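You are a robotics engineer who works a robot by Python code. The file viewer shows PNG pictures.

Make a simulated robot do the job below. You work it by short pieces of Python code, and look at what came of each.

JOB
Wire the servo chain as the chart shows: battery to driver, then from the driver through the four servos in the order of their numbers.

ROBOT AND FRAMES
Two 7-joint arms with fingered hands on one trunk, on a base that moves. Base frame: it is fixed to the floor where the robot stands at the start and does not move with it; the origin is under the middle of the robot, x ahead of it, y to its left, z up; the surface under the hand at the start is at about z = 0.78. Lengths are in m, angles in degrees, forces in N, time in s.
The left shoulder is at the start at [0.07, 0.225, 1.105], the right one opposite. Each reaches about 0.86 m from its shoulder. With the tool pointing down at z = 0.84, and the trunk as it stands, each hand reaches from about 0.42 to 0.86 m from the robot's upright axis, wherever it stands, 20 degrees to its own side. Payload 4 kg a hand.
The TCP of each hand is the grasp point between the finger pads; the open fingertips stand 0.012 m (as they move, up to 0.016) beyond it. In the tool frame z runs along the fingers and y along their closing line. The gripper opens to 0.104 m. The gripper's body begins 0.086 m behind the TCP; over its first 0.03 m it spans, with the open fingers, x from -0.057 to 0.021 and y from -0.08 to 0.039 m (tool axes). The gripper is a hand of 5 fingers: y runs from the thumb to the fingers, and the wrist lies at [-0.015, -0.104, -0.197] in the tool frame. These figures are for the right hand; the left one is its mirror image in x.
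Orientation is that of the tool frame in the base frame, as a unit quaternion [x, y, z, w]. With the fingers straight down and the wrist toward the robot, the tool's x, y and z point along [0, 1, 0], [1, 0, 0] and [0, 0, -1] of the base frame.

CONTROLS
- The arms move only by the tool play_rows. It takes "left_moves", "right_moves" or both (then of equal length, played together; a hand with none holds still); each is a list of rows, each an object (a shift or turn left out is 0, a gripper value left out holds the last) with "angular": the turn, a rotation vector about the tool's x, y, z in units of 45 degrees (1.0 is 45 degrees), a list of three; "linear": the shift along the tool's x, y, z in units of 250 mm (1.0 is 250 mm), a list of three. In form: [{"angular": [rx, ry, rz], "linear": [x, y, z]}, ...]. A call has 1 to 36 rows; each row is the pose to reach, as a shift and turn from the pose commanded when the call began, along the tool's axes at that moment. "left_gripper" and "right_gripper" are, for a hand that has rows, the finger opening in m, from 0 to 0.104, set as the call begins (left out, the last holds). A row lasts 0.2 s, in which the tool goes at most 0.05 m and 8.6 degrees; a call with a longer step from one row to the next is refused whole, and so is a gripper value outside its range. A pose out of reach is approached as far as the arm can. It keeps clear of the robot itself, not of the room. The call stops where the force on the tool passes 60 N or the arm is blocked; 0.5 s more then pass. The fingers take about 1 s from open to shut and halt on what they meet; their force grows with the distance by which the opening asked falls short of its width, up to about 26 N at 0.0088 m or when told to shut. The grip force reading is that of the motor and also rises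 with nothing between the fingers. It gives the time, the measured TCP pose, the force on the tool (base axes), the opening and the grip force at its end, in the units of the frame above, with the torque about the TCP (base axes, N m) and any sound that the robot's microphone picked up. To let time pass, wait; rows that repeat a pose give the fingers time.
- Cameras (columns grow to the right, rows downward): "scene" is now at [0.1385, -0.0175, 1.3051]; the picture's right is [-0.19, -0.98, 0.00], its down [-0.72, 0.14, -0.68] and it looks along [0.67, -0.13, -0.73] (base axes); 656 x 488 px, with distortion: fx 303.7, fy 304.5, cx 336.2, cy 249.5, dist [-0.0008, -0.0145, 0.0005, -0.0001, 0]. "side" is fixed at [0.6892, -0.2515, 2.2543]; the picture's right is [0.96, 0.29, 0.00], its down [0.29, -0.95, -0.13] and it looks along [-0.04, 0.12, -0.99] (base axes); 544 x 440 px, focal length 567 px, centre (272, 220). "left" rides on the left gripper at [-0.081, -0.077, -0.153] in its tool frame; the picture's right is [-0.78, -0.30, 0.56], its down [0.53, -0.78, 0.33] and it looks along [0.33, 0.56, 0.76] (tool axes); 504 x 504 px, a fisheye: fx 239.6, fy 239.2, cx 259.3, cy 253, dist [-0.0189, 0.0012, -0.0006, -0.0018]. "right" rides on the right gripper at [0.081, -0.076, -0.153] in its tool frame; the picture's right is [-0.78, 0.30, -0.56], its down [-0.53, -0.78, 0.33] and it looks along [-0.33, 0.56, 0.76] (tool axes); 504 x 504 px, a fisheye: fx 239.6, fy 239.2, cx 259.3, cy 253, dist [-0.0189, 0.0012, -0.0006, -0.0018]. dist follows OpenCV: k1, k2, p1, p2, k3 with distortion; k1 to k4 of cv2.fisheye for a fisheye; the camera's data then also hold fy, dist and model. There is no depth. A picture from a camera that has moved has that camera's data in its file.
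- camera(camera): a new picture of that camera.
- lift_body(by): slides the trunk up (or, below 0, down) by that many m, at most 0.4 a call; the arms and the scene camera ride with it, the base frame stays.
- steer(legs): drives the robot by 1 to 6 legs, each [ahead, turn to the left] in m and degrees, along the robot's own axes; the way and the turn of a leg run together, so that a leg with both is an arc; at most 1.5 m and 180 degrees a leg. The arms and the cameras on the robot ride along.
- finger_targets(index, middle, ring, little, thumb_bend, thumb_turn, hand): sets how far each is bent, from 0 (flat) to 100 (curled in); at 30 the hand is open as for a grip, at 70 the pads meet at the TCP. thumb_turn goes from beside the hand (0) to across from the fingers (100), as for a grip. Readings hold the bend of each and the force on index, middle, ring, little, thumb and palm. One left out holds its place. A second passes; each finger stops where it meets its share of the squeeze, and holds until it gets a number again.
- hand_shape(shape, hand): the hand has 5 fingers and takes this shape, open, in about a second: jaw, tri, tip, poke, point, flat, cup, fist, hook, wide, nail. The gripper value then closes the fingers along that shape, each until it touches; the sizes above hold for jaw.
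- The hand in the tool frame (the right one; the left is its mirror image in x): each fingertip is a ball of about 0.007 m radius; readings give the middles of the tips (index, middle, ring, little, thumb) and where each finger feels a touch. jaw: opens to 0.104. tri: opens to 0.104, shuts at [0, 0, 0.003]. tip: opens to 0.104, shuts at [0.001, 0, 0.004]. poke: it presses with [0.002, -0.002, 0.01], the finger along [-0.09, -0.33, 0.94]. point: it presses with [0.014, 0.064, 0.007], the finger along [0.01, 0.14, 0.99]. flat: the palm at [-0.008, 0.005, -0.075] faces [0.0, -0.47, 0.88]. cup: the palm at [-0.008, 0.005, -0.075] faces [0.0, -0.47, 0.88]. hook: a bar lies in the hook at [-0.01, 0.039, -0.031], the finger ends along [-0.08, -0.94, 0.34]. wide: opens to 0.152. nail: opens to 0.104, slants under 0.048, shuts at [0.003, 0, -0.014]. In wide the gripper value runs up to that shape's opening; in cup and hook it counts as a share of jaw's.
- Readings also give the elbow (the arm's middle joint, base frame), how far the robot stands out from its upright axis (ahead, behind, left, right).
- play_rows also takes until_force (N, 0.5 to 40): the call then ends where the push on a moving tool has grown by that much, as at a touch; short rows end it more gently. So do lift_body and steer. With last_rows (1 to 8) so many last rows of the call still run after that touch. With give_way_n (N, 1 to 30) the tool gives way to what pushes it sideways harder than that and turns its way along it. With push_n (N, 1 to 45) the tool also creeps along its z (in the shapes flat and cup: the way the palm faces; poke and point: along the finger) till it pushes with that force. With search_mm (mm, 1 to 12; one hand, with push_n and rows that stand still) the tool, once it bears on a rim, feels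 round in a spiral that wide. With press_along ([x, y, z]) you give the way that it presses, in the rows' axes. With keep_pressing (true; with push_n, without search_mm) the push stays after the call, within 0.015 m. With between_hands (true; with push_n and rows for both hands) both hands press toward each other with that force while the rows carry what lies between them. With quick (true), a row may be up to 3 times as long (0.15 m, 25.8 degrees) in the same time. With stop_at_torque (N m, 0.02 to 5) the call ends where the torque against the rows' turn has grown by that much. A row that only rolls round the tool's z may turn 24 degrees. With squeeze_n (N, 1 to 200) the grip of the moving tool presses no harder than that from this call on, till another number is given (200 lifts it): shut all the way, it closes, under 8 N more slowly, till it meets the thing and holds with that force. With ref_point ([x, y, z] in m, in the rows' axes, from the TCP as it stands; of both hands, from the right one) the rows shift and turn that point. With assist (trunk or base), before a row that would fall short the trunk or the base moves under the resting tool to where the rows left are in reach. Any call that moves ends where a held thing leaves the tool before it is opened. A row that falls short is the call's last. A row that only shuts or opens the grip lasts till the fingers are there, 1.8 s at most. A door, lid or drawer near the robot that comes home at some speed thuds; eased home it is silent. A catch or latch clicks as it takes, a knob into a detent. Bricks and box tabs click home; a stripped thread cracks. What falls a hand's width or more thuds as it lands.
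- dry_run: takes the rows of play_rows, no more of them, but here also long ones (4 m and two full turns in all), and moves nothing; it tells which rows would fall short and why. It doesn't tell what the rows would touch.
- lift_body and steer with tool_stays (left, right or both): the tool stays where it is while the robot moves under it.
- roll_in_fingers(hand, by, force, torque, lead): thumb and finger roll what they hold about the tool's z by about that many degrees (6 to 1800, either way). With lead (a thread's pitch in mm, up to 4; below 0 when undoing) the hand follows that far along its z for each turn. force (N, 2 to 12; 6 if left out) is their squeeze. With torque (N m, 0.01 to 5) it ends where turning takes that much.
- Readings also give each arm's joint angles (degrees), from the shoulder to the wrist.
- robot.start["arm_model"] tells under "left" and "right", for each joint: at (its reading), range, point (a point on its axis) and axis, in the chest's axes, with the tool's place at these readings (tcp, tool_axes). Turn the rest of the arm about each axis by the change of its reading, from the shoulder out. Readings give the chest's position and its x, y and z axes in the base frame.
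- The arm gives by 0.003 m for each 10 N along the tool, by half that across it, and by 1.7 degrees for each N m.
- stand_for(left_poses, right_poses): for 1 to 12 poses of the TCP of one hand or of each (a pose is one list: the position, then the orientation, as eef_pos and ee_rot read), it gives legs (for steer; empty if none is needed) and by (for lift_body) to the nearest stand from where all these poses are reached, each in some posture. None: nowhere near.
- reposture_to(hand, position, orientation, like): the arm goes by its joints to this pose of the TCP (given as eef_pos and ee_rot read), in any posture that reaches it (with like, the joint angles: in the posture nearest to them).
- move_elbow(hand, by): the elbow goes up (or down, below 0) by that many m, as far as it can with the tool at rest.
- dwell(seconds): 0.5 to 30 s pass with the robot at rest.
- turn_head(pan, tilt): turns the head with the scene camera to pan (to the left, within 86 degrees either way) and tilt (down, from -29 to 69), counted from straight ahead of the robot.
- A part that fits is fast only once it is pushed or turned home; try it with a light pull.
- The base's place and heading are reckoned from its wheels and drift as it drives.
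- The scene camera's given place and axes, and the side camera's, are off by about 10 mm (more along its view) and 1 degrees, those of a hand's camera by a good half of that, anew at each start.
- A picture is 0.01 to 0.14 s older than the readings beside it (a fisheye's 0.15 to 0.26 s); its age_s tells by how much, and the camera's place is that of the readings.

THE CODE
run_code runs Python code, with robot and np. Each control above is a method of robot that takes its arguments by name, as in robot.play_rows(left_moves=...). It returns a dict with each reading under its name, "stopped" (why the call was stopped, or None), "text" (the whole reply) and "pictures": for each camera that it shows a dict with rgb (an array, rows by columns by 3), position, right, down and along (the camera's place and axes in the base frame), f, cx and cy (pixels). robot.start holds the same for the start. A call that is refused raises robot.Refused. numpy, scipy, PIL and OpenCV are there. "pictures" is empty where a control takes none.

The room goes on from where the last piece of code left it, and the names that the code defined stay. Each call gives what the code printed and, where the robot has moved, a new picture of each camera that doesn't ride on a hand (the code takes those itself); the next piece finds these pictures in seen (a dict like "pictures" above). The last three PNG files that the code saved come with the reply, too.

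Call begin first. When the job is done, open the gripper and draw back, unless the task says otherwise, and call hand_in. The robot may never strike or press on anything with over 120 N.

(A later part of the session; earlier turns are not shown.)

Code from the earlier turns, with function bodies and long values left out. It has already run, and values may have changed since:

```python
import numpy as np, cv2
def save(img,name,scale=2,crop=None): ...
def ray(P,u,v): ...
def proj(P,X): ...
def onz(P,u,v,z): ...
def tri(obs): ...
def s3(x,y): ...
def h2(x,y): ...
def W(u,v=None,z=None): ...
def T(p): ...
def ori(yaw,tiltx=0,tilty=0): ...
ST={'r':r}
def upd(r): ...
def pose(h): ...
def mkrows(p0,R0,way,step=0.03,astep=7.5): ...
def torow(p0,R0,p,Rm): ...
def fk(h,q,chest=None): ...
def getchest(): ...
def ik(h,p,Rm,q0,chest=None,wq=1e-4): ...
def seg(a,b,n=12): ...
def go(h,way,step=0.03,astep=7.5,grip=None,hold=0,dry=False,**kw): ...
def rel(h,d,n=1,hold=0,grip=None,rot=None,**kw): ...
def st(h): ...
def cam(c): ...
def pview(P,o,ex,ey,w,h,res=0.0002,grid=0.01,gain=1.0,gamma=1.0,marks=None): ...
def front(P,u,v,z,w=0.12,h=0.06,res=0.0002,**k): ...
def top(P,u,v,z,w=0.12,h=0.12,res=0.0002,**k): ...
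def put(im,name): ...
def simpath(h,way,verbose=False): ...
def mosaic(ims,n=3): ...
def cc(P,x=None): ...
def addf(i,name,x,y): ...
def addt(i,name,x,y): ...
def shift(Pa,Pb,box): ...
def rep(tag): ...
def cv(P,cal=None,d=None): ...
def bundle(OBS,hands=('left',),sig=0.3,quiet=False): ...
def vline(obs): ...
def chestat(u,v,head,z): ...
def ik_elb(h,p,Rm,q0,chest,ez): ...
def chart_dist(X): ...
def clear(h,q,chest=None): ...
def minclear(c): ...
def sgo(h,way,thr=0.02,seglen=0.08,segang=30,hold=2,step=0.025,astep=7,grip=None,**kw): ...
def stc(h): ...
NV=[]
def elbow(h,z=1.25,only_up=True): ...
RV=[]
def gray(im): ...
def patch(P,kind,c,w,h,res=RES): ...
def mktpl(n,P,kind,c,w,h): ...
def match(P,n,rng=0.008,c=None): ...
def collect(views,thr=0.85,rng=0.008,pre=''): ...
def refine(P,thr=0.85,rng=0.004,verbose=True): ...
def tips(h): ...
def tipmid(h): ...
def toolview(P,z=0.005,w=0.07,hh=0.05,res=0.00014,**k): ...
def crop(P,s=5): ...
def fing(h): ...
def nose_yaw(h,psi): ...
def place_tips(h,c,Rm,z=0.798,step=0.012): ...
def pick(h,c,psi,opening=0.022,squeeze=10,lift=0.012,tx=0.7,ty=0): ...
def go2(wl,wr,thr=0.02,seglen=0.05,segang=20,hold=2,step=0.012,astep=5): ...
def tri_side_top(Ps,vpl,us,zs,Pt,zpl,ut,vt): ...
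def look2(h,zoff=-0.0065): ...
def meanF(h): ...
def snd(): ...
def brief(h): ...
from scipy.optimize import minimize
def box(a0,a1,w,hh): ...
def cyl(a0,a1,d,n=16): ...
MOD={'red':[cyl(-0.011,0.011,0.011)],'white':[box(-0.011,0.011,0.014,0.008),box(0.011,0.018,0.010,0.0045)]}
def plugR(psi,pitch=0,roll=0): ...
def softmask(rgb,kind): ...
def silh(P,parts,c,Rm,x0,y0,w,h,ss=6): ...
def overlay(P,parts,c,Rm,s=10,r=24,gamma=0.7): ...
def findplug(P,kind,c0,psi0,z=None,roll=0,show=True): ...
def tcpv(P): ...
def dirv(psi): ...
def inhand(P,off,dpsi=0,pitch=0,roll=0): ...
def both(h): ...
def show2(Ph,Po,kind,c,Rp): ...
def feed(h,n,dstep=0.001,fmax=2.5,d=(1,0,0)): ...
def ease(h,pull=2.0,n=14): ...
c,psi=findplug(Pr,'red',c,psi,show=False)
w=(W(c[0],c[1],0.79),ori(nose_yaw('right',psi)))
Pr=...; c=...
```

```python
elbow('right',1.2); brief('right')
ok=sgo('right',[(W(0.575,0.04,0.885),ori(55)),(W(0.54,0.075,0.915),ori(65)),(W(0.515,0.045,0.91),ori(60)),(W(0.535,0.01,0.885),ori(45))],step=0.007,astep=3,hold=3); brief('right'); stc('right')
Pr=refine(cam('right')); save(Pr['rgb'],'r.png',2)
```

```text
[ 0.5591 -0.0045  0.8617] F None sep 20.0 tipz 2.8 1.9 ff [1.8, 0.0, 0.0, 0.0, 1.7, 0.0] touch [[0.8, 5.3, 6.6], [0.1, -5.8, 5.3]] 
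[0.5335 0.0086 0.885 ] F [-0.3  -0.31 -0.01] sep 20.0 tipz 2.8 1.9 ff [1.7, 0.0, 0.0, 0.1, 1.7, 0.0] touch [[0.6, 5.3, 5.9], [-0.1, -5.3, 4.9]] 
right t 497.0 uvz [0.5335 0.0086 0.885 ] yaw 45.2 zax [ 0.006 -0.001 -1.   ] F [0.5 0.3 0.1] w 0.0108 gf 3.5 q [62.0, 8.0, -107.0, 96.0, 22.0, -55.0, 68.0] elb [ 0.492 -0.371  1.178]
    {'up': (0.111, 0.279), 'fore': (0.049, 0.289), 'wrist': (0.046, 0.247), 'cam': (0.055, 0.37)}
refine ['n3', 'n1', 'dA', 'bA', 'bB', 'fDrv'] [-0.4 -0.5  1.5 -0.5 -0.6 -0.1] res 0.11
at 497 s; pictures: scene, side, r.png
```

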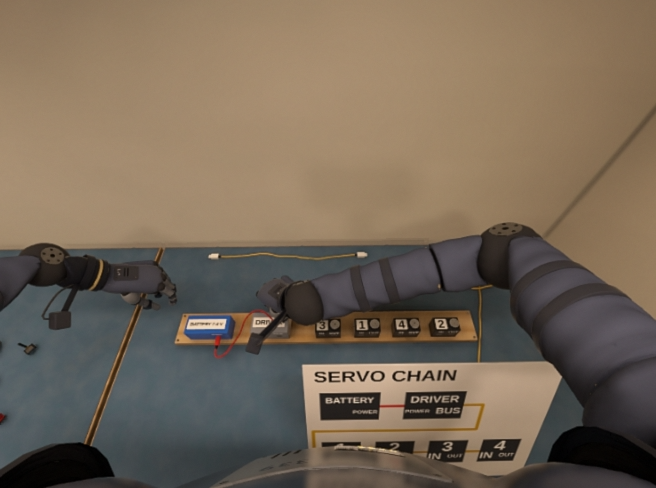

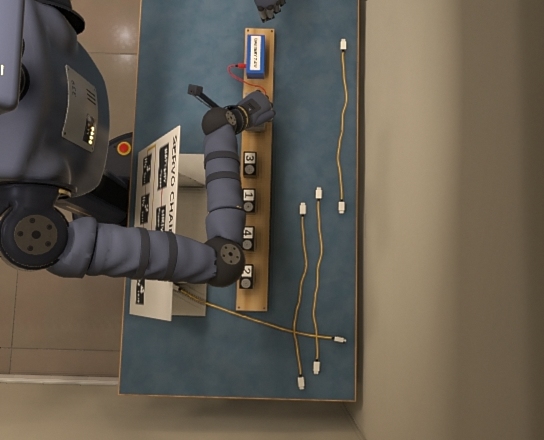

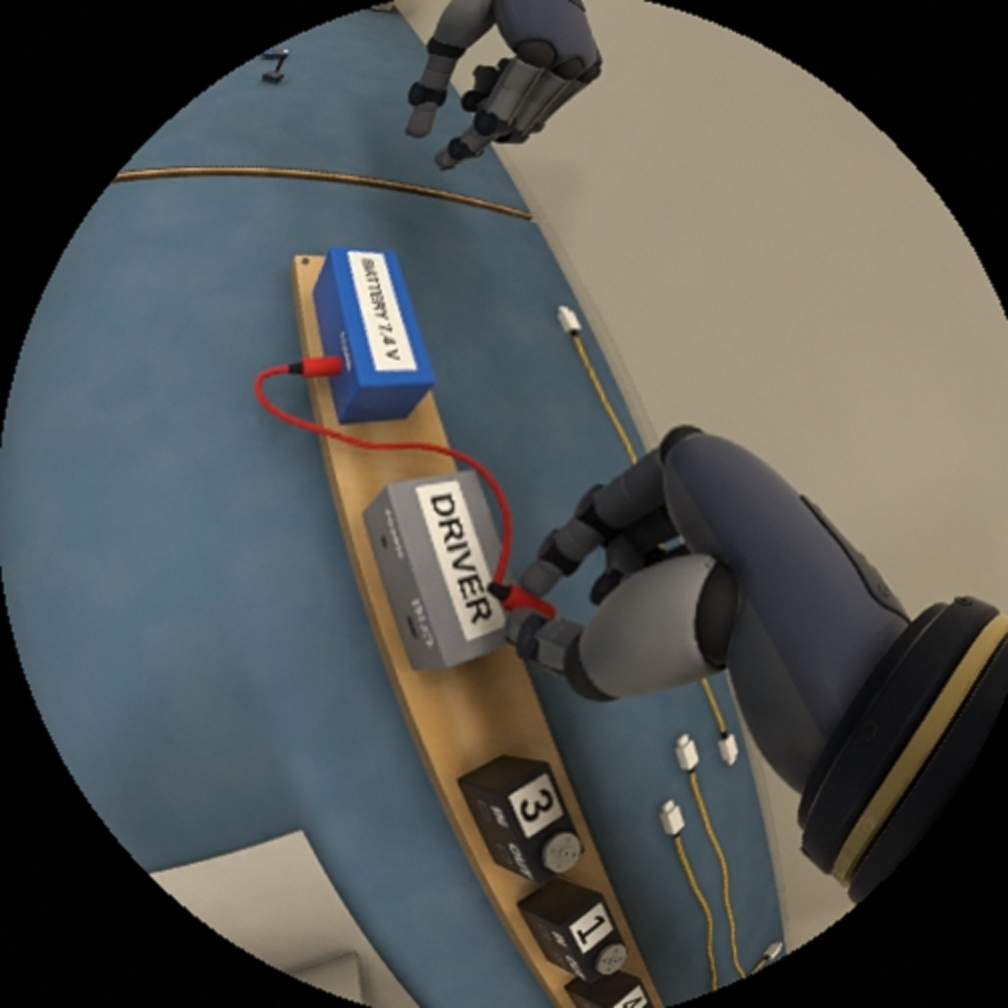

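```python
CORN={'batFL':(np.array([0.5555,0.239]),45,0.8385),'drvFR':(np.array([0.5605,-0.009]),-45,0.8388),'drvFL':(np.array([0.5605,0.080]),45,0.8388),'batFR':(np.array([0.5555,0.133]),-45,0.8385)}
def tocorner(h,name,off,inside=0.0045,half=0.0055,dpsi=0):
    cn,psi,zt=CORN[name]; tgt=np.r_[cn,0]-inside*dirv(psi); tgt[2]=zt+half+0.004
    for k in range(3):
        P=refine(cam(h),verbose=False); c,Rp=inhand(P,off); e=tgt-c
        if np.linalg.norm(e)<0.0008: break
        rel(h,e,n=max(1,int(np.linalg.norm(e)/0.004)),hold=3)
    print('at',c,'target',tgt)
    for i in range(10):
        r=rel(h,[0,0,-0.0008],n=1,hold=2)
        if r['stopped'] or meanF(h)[2]>0.7: break
    brief(h); P=refine(cam(h),verbose=False); print('tcp',T(tcpv(P)[0]),'plug',inhand(P,off)[0]); return P
sgo('right',(W(0.555,-0.004,0.865),ori(45)),step=0.007,hold=3)
Pa=tocorner('right','drvFR',(0.002,-0.0005,0.0088))
put(overlay(Pa,MOD['red'],np.array([0.5573,-0.0058,0.8443]),plugR(-45)),'fit.png')
```

```text
at [ 0.5568 -0.0056  0.8486] target [ 0.5573 -0.0058  0.8483]
[ 0.555  -0.0025  0.8532] F [0.59 0.1  0.73] sep 20.0 tipz 2.8 1.9 ff [2.2, 0.1, 0.0, 0.0, 1.9, 0.0] touch [[0.8, 5.0, 4.7], [0.8, -5.4, 4.4]] 
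tcp [ 0.5558 -0.0033  0.8527] plug [ 0.5568 -0.0051  0.8439]
at 506 s; pictures: scene, side, fit.png
```

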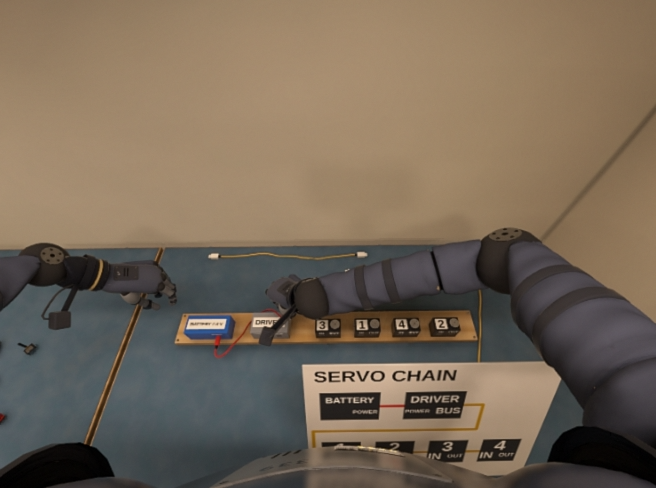

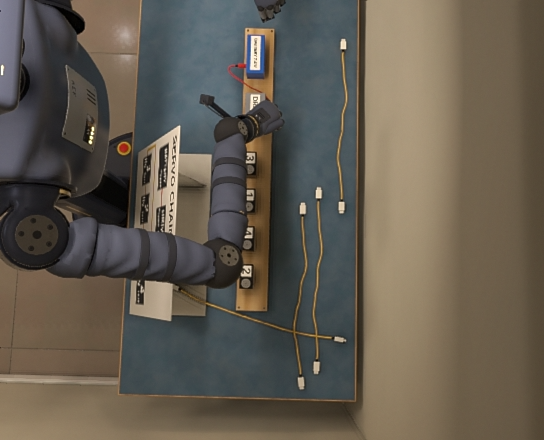

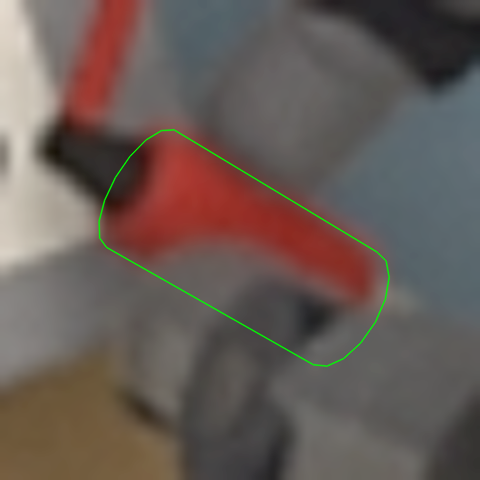

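```python
rel('right',0.0012*dirv(-45)+[0,0,0.0002],n=1,hold=2)
upd(robot.play_rows(right_moves=[{}]*4,right_gripper=0.012)); upd(robot.play_rows(right_moves=[{}]*4)); brief('right')
Pb=refine(cam('right')); print(T(tcpv(Pb)[0]))
put(overlay(Pb,MOD['red'],np.array([0.5573,-0.0058,0.8443]),plugR(-45)),'fit.png')
```

```text
[ 0.5567 -0.0046  0.8536] F [-0.    0.28  0.32] sep 20.5 tipz 2.8 1.9 ff [1.0, 0.1, 0.0, 0.0, 1.0, 0.1] touch [[1.2, 5.0, 5.3], [0.3, -4.9, 5.5]] 
refine ['n3', 'n1', 'dA', 'dB', 'bA', 'bB', 'fDrv'] [-0.2 -1.   0.1 -0.  -0.6 -1.7] res 0.07
[ 0.5571 -0.0045  0.8529]
at 509 s; pictures: scene, side, fit.png
```

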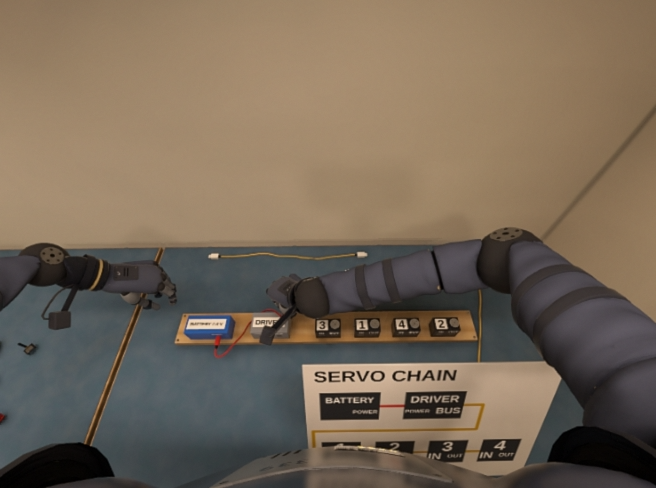

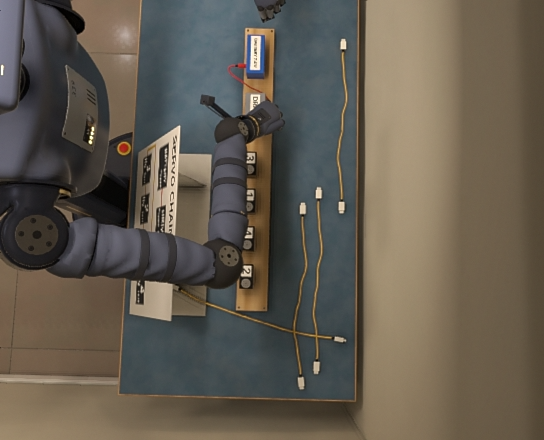

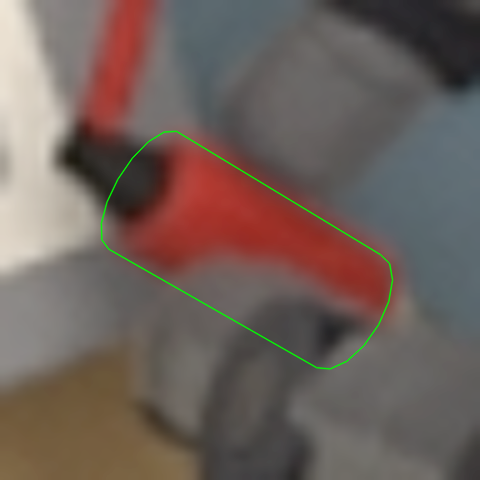

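```python
upd(robot.play_rows(right_moves=[{}]*4,right_gripper=0.016)); upd(robot.play_rows(right_moves=[{}]*4)); brief('right')
Pb=refine(cam('right')); print(T(tcpv(Pb)[0]))
put(overlay(Pb,MOD['red'],np.array([0.5573,-0.0058,0.8443]),plugR(-45)),'fit.png')
```

```text
[ 0.5568 -0.0046  0.8534] F [ 0.42 -0.13  0.11] sep 31.3 tipz 4.9 4.1 ff [0.1, 0.0, 0.0, 0.0, 0.0, 0.0] touch [None, None] 
refine ['n3', 'n1', 'dA', 'dB', 'bA', 'bB', 'fDrv'] [-0.2 -1.   0.1 -0.1 -0.8 -1.7] res 0.07
[ 0.5571 -0.0044  0.8527]
at 511 s; pictures: scene, side, fit.png
```

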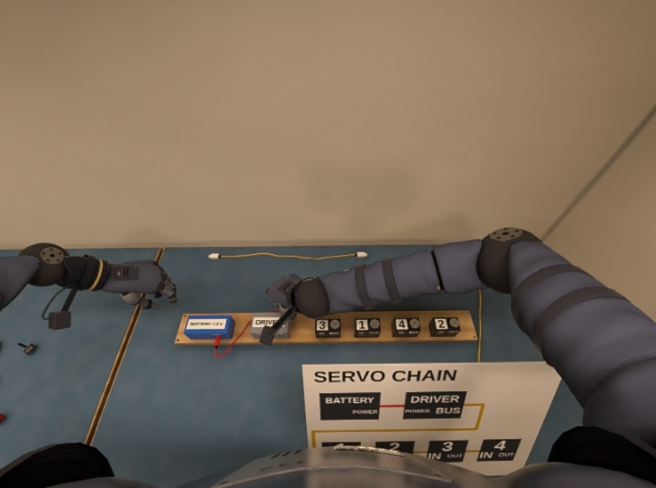

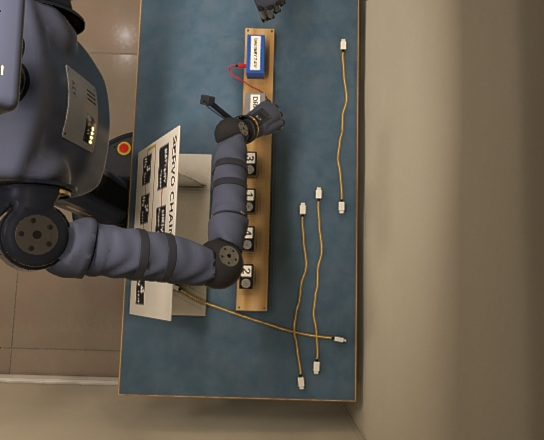

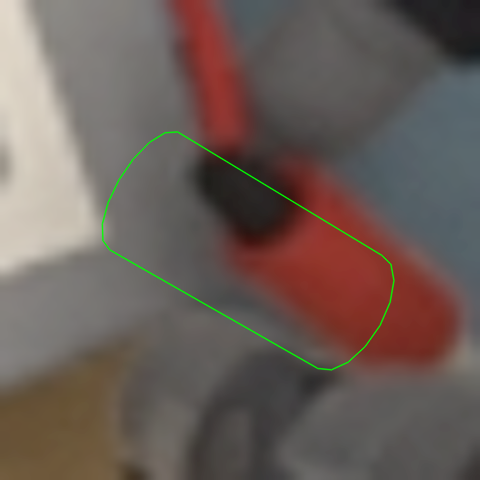

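```python
sgo('left',(W(0.66,0.11,0.89),ori(-90,-15,0)),hold=3); stc('left')
Pr,Pl=both('right')
def fitred(views,c0,psi0,pitch0,zprior=None):
    data=[]
    for P in views:
        cx,cy=proj(P,W(c0))[0]; r=26; x0,y0=int(cx-r),int(cy-r); a=P['rgb'][y0:y0+2*r,x0:x0+2*r].astype(np.float32)
        red=(a[...,0]-a[...,1])/(a[...,0]+10); m=np.clip((red-0.12)/0.35,0,1)
        m2=cv2.morphologyEx(m,cv2.MORPH_OPEN,np.ones((3,3)))
        data.append((P,x0,y0,m2))
    def cost(x):
        c=x[:3]/1000; Rp=plugR(x[3],x[4]); e=0
        for P,x0,y0,m in data:
            s=cv2.GaussianBlur(silh(P,MOD['red'],c,Rp,x0,y0,52,52),(0,0),0.6); d=m-s
            e+=(np.maximum(d,0)**2).sum()+0.15*(np.minimum(d,0)**2).sum()
        return e
    x=np.r_[np.array(c0)*1000,psi0,pitch0]
    for k in range(2):
        x=minimize(cost,x,method='Nelder-Mead',options=dict(initial_simplex=x+np.r_[np.zeros((1,5)),np.diag([2,2,2,8,8])],xatol=0.05,fatol=0.01)).x
    print('fit',x.round(1)); return x[:3]/1000,x[3],x[4]
c,psi,pit=fitred([Pr,Pl],(0.563,-0.011,0.841),-45,-25)
show2(Pr,Pl,'redfull',c,plugR(psi,pit)); print(tips('right'))
```

```text
left t 514.8 uvz [0.6588 0.111  0.8874] yaw -89.7 zax [ 0.001 -0.258 -0.966] F [-0.5  0.4  0.2] w 0.0173 gf 0.1 q [51.0, 42.0, -74.0, 58.0, 129.0, -64.0, -101.0] elb [0.399 0.317 1.183]
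    {'up': (0.303, 0.373), 'fore': (0.345, 0.106), 'wrist': (0.325, 0.103), 'cam': (0.318, 0.214)}
fit [563.1  -7.9 846.3 -55.2   7.7]
(array([0.5662, 0.0072, 0.8482]), array([ 0.5441, -0.015 ,  0.8492]))
at 515 s; pictures: scene, side, fit.png
```

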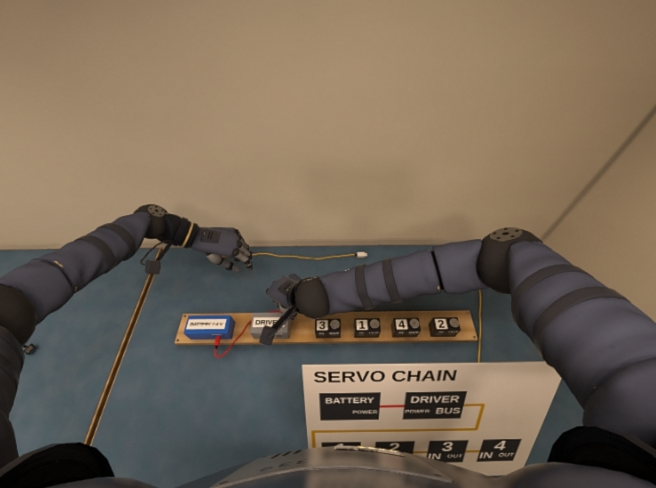

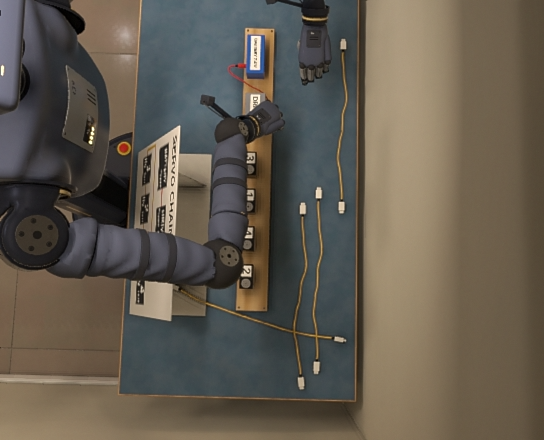

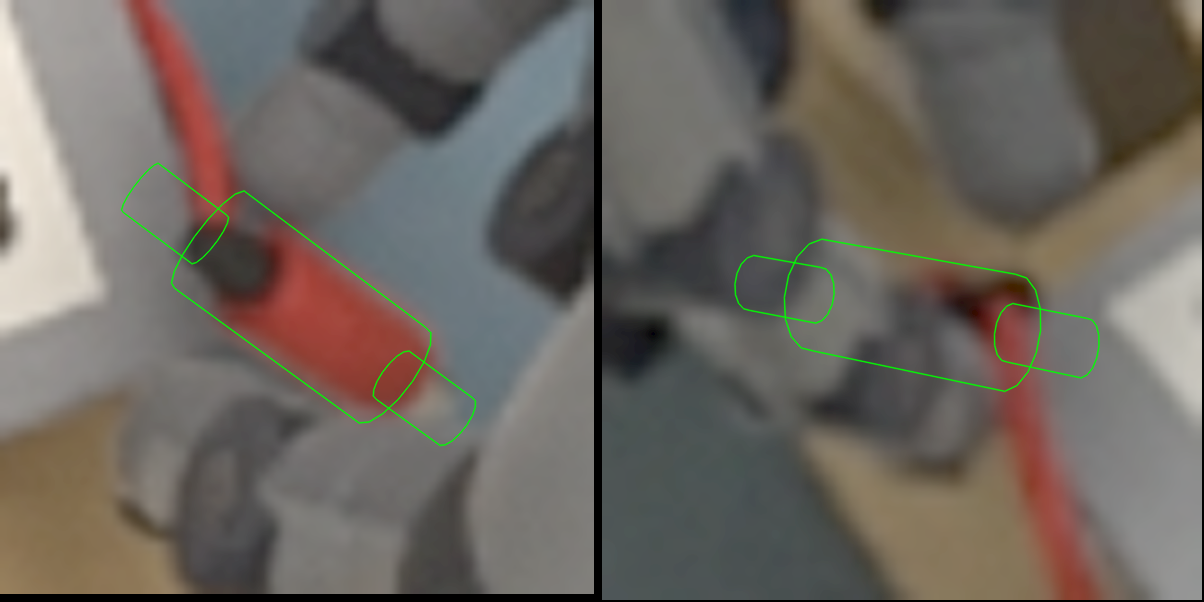

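```python
def ov2px(P,c,x,y,s,r):
    cx,cy=proj(P,W(c))[0]; x0,y0=int(max(0,cx-r)),int(max(0,cy-r)); return (x+.5)/s-.5+x0,(y+.5)/s-.5+y0
B,e=tri([(Pr,*ov2px(Pr,c,207,236,9,33)),(Pl,*ov2px(Pl,c,1010-602,297,12,25))]); print(T(B),e)
o,d=ray(Pr,*ov2px(Pr,c,398,375,9,33)); b=(B-o)@d; disc=b*b-((B-o)@(B-o)-0.029**2)
for sg in (1,-1):
    Fp=o+d*(b+sg*np.sqrt(max(disc,0))); a=T(Fp-B); a/=np.linalg.norm(a); cc_=T(Fp)-0.011*a
    ps,pt=np.degrees(np.arctan2(a[1],a[0])),np.degrees(np.arcsin(a[2])); print(cc_,ps,pt)
    if sg==1: sol=(cc_,ps,pt)
show2(Pr,Pl,'redfull',sol[0],plugR(sol[1],sol[2]))
```

```text
[0.5548 0.0013 0.848 ] [0.0004, 0.0004]
[ 0.5676 -0.0107  0.8438] -43.08920427732332 -13.622086080350876
[ 0.5517 -0.0081  0.863 ] -108.40776542415907 56.60257777845147
at 515 s; pictures: fit.png
```

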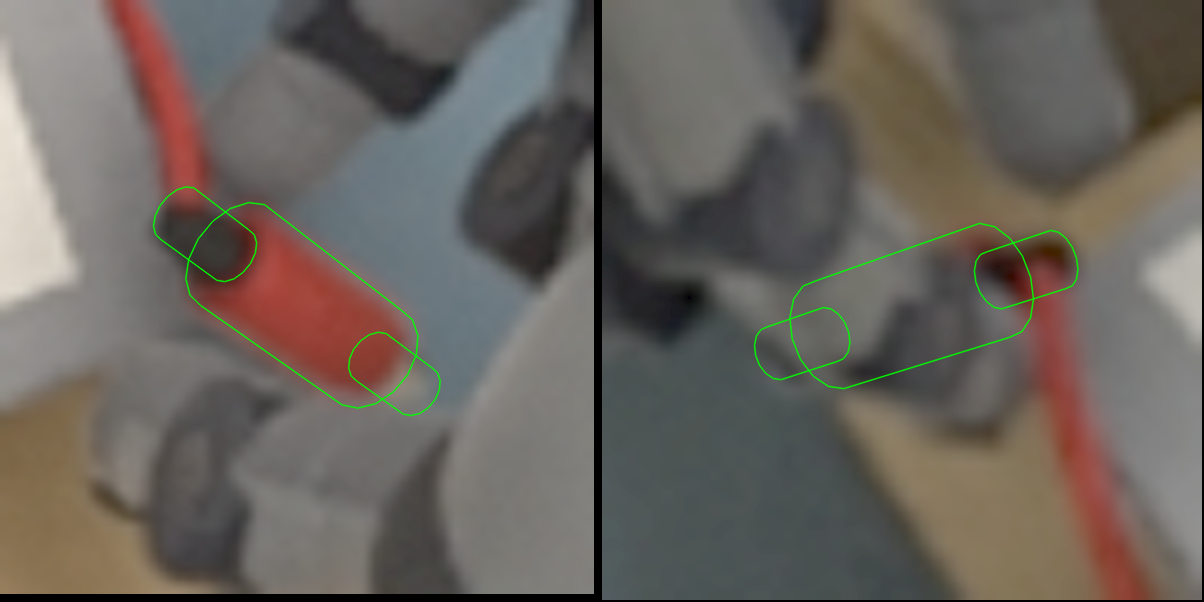

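```python
ims=[]
for k in range(2):
    rel('right',[0.0048,-0.0028,-0.002],n=3,hold=3); brief('right')
    P=refine(cam('right'),verbose=False); ims.append(overlay(P,MOD['redfull'],sol[0],plugR(sol[1],sol[2]),s=9,r=30))
    cx,cy=proj(P,W(sol[0]+0.006*plugR(sol[1],sol[2])[:,0]))[0]; px=P['rgb'][int(round(cy)),int(round(cx))].astype(int); print(px)
    if px[0]-px[1]<25: break
print(tips('right')); put(mosaic(ims,2),'fit.png')
```

```text
[ 0.5627 -0.0074  0.8506] F [-0.07  0.49 -0.13] sep 31.3 tipz 4.9 4.1 ff [0.0, 0.0, 0.1, 0.0, 0.1, 0.0] touch [None, None] 
[42 50 52]
(array([0.5734, 0.0034, 0.8456]), array([ 0.5514, -0.0188,  0.8466]))
at 516 s; pictures: scene, side, fit.png
```

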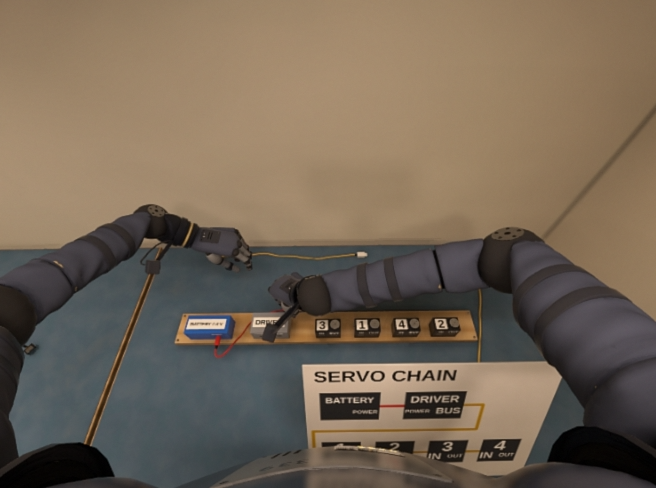

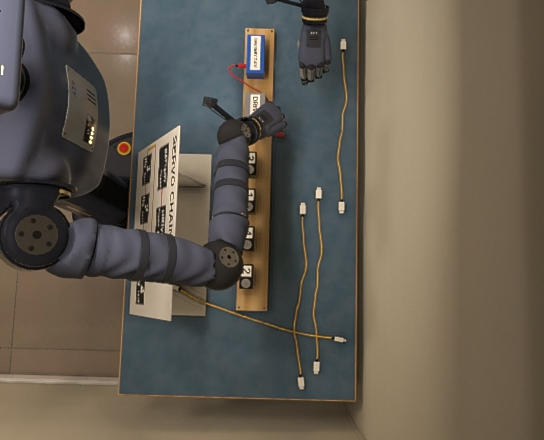

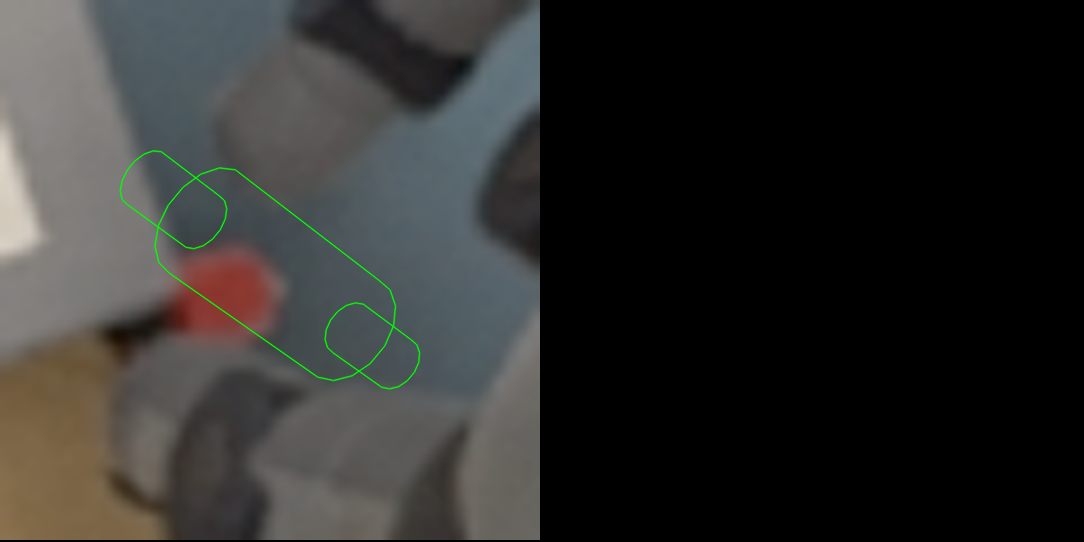

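```python
rel('right',[0,0,0.03],n=3,hold=1,grip=0.022)
sgo('left',(W(0.68,0.13,0.90),ori(-90,-10,0)))
sgo('right',(W(0.66,-0.06,0.87),ori(30)),hold=3); stc('right')
Pr,Pl=both('right'); save(Pr['rgb'],'r.png',2); save(Pl['rgb'],'l.png',2)
```

```text
right t 520.9 uvz [ 0.6623 -0.0627  0.869 ] yaw 29.8 zax [ 0.003 -0.002 -1.   ] F [0.4 0.1 0. ] w 0.0177 gf 0.1 q [64.0, 13.0, -105.0, 82.0, 29.0, -47.0, 68.0] elb [ 0.497 -0.399  1.192]
    {'up': (0.124, 0.274), 'fore': (0.129, 0.202), 'wrist': (0.149, 0.126), 'cam': (0.146, 0.237)}
at 521 s; pictures: scene, side, r.png, l.png
```

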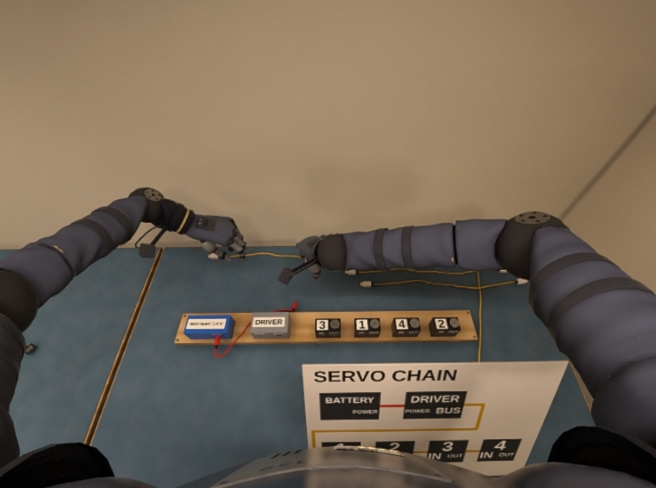

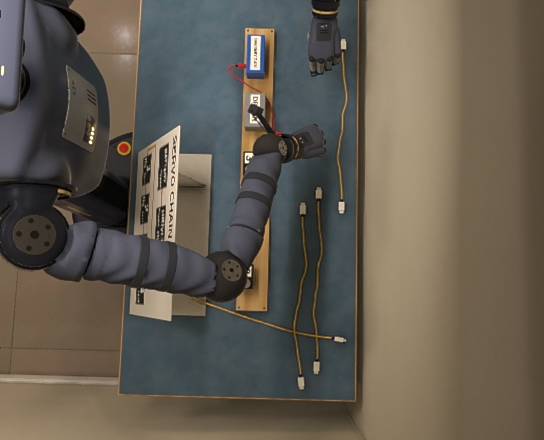

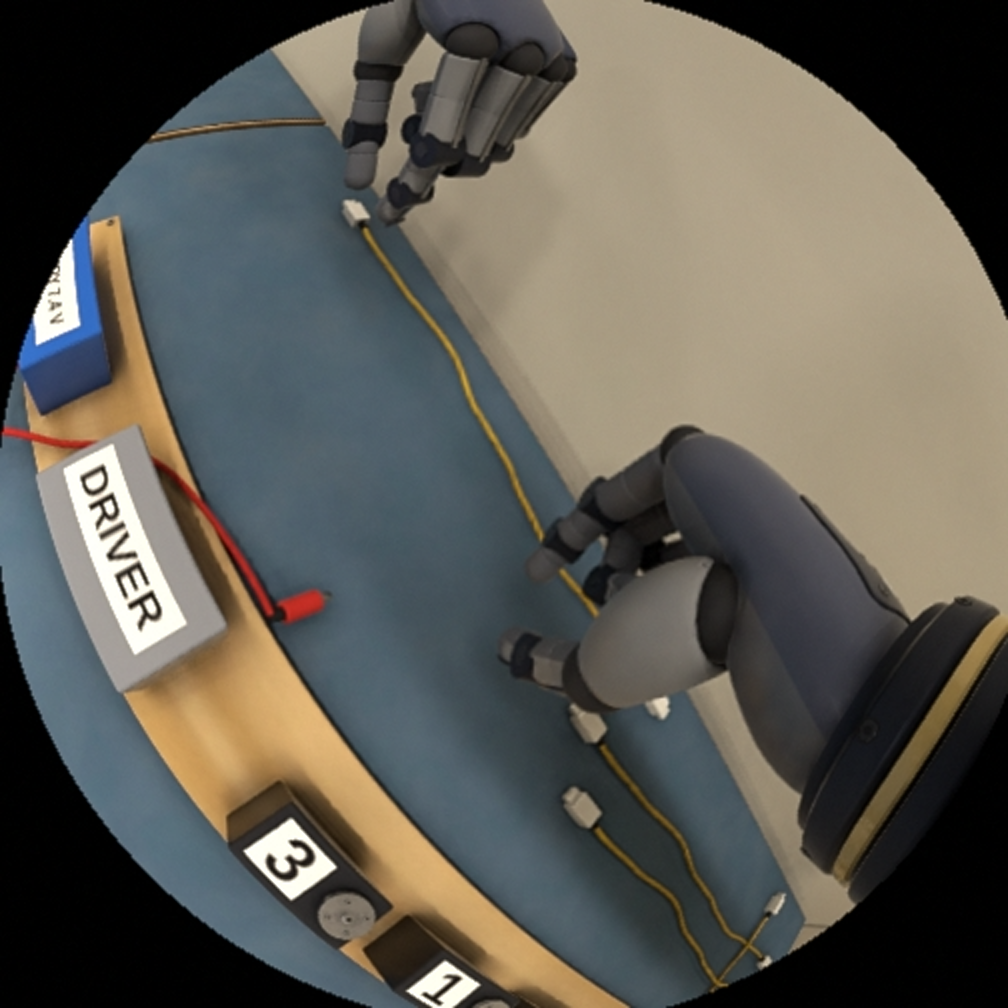

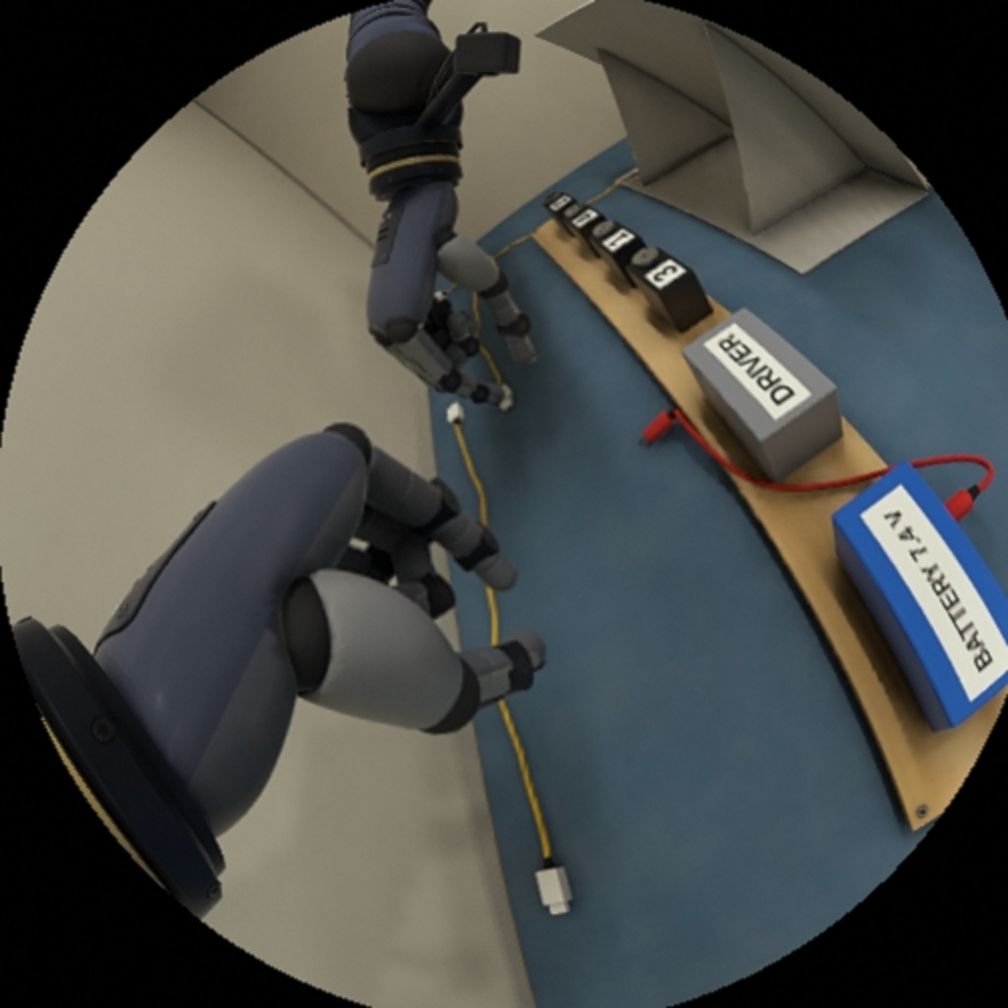

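```python
c,psi,pit=fitred([Pr,Pl],(0.603,-0.015,0.786),0,0)
put(mosaic([top(P,0.585,-0.03,0.7975,0.09,0.06,0.00016) for P in (Pr,Pl,cv(NV[7]),cv(RV[7]))],2),'t.png'); show2(Pr,Pl,'redfull',c,plugR(psi,pit))
```

```text
fit [599.3 -13.6 789.6  -8.1 -18.5]
at 521 s; pictures: t.png, fit.png
```

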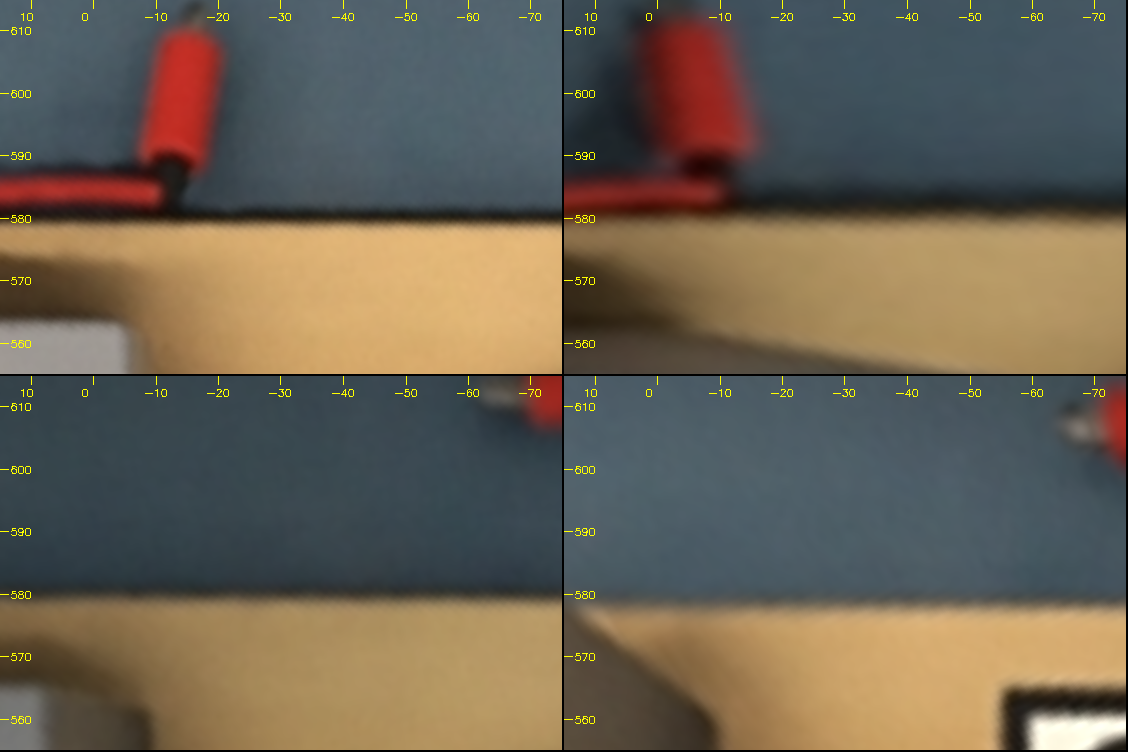

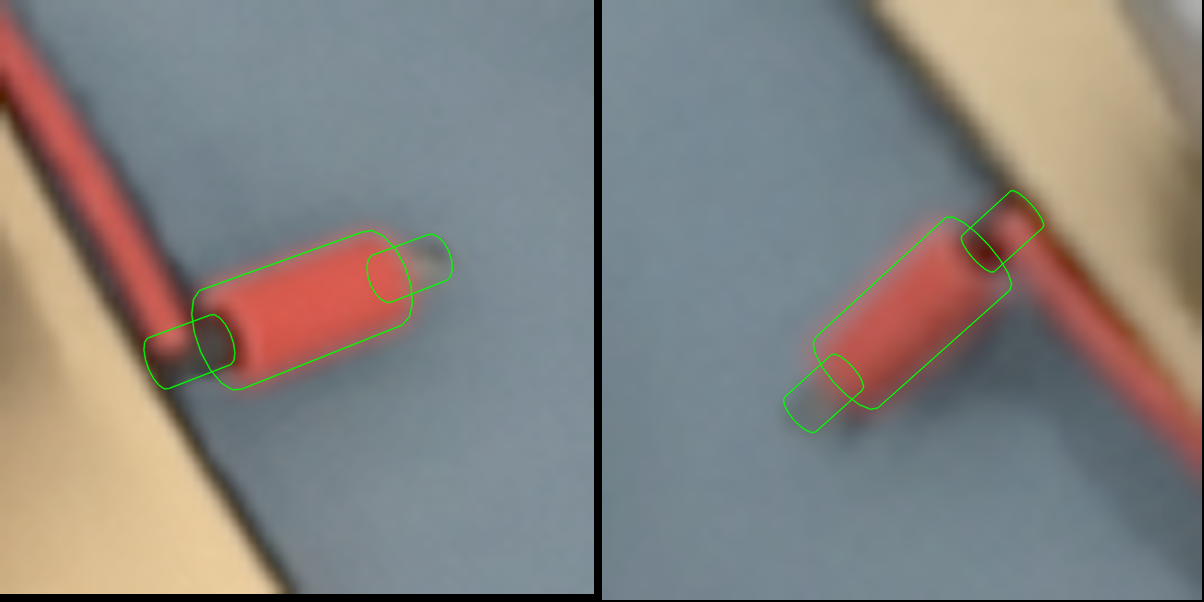

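```python
sgo('left',(W(0.66,0.17,0.90),ori(-90,-10,0)))
upd(robot.lift_body(by=-0.04,tool_stays='both')); print(T(ST['r']['chest position']))
Rm=ori(nose_yaw('right',psi),0,17); print(T(-Rm[:,0]))
g=c-0.002*plugR(psi,pit)[:,0]; print(g)
ok=sgo('right',(W(g[0]+0.012,g[1],0.835),Rm),grip=0.022,hold=3); stc('right')
place_tips('right',g,Rm,0.806,step=0.008); st('right')
Pr=refine(cam('right')); print(T(tcpv(Pr)[0]),tips('right'))
put(overlay(Pr,MOD['redfull'],c,plugR(psi,pit),s=9,r=36),'fit.png')
```

```text
[ 0.1311 -0.1221  1.2973]
[ 0.9468 -0.1342 -0.2924]
[ 0.5974 -0.0133  0.7902]
right t 526.0 uvz [ 0.6099 -0.013   0.8346] yaw 81.8 zax [-0.292  0.041 -0.955] F [ 0.6 -0.4  0.2] w 0.0177 gf 0.0 q [62.0, 6.0, -97.0, 57.0, 112.0, -45.0, -43.0] elb [ 0.497 -0.356  1.144]
    {'up': (0.08, 0.274), 'fore': (0.102, 0.114), 'wrist': (0.237, 0.111), 'cam': (0.157, 0.226)}
right t 528.2 uvz [ 0.5992 -0.0146  0.809 ] yaw 81.8 zax [-0.283  0.047 -0.958] F [ 0.5 -0.2 -0.3] w 0.0177 gf 0.0 q [60.0, 6.0, -98.0, 55.0, 112.0, -43.0, -45.0] elb [ 0.488 -0.352  1.13 ]
refine ['n3', 'dA', 'dB', 'bA', 'bB'] [ 0.2 -0.5  0.7 -0.6  0.7  0.4] res 0.05
[ 0.5992 -0.0139  0.8087] (array([0.6003, 0.002 , 0.8048]), array([ 0.596 , -0.0331,  0.806 ]))
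at 528 s; pictures: scene, side, fit.png
```

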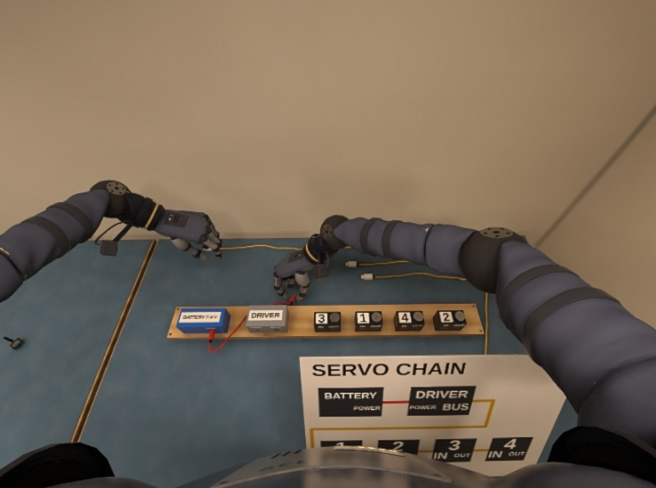

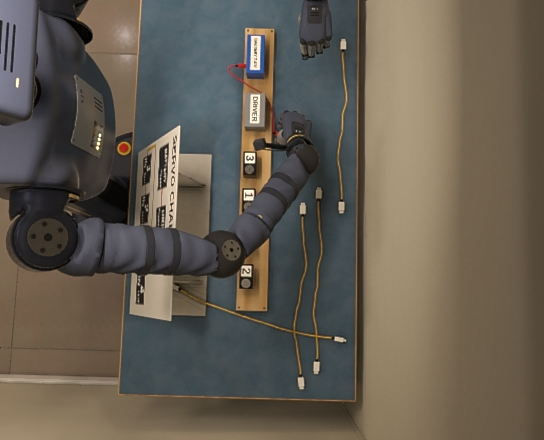

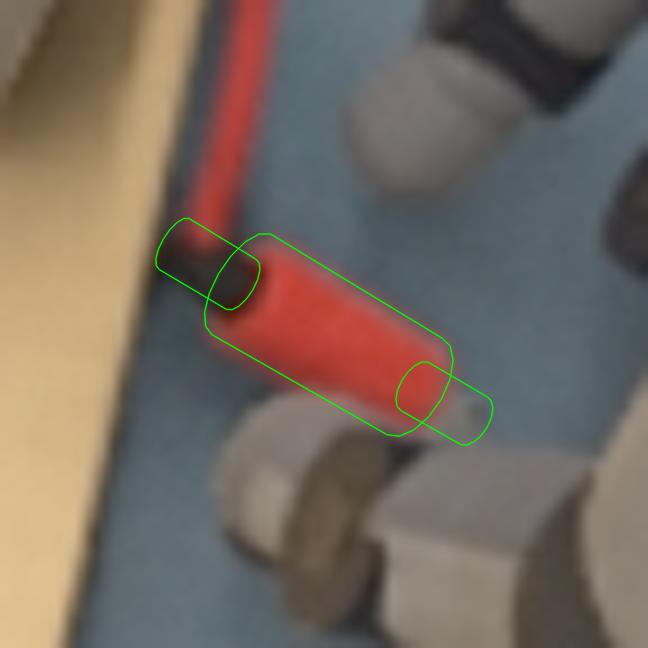

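```python
rel('right',[-0.0005,0.0012,-0.009],n=3,hold=1)
r=rel('right',[0,0,-0.012],n=12,until_force=1.5); brief('right'); print(tips('right'))
rel('right',[0,0,0.0005],n=1,hold=2); brief('right')
Pa=refine(cam('right'),verbose=False)
upd(robot.play_rows(right_moves=[{}]*8,right_gripper=0.0,squeeze_n=10)); brief('right')
rel('right',[0.002,0,0.012],n=4,hold=3); brief('right'); fing('right')
Pb=refine(cam('right'),verbose=False)
put(mosaic([overlay(Pa,MOD['redfull'],c,plugR(psi,pit),s=9,r=30),overlay(Pb,MOD['redfull'],*inhand(Pb,(0.002,0,0.004)),s=9,r=30)],2),'fit.png')
```

```text
STOPPED: stopped in row 10 (right hand): the force on the tool changed by as much as was asked; the commanded pose now lies on the row's line, as far along as the tool got
[ 0.5994 -0.0123  0.7927] F None sep 35.3 tipz 4.5 2.9 ff [0.0, 0.0, 0.0, 0.0, 0.0, 0.0] touch [None, None] 
(array([0.6005, 0.0042, 0.7885]), array([ 0.5962, -0.0308,  0.7897]))
[ 0.5997 -0.0126  0.7942] F [0.14 0.05 0.28] sep 35.3 tipz 4.5 2.9 ff [0.0, 0.1, 0.0, 0.1, 0.0, 0.0] touch [None, None] 
[ 0.5998 -0.0127  0.7942] F [-0.05  0.16  0.09] sep 20.9 tipz 4.9 3.1 ff [10.3, 0.0, 0.0, 0.0, 10.4, 0.2] touch [[1.0, 5.2, 4.8], [-0.7, -5.8, 4.6]] 
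[ 0.6027 -0.0122  0.805 ] F [ 0.04  0.13 -0.22] sep 21.1 tipz 4.9 3.5 ff [10.9, 0.0, 0.0, 0.0, 10.7, 0.1] touch [[1.5, 4.7, 4.7], [1.9, -5.7, 3.7]] 
  tips [0.0022, 0.0099, 0.0049] [0.0011, -0.0112, 0.0035] forces [10.9, 0.0, 0.0, 0.0, 10.7, 0.1] bend [66.0, 100.0, 100.0, 100.0, 68.0, 100.0] w 0.0018 gf 9.8 touch [[0.0015, 0.0047, 0.0047], None, None, None, [0.0019, -0.0057, 0.0037]]
at 536 s; pictures: scene, side, fit.png
```

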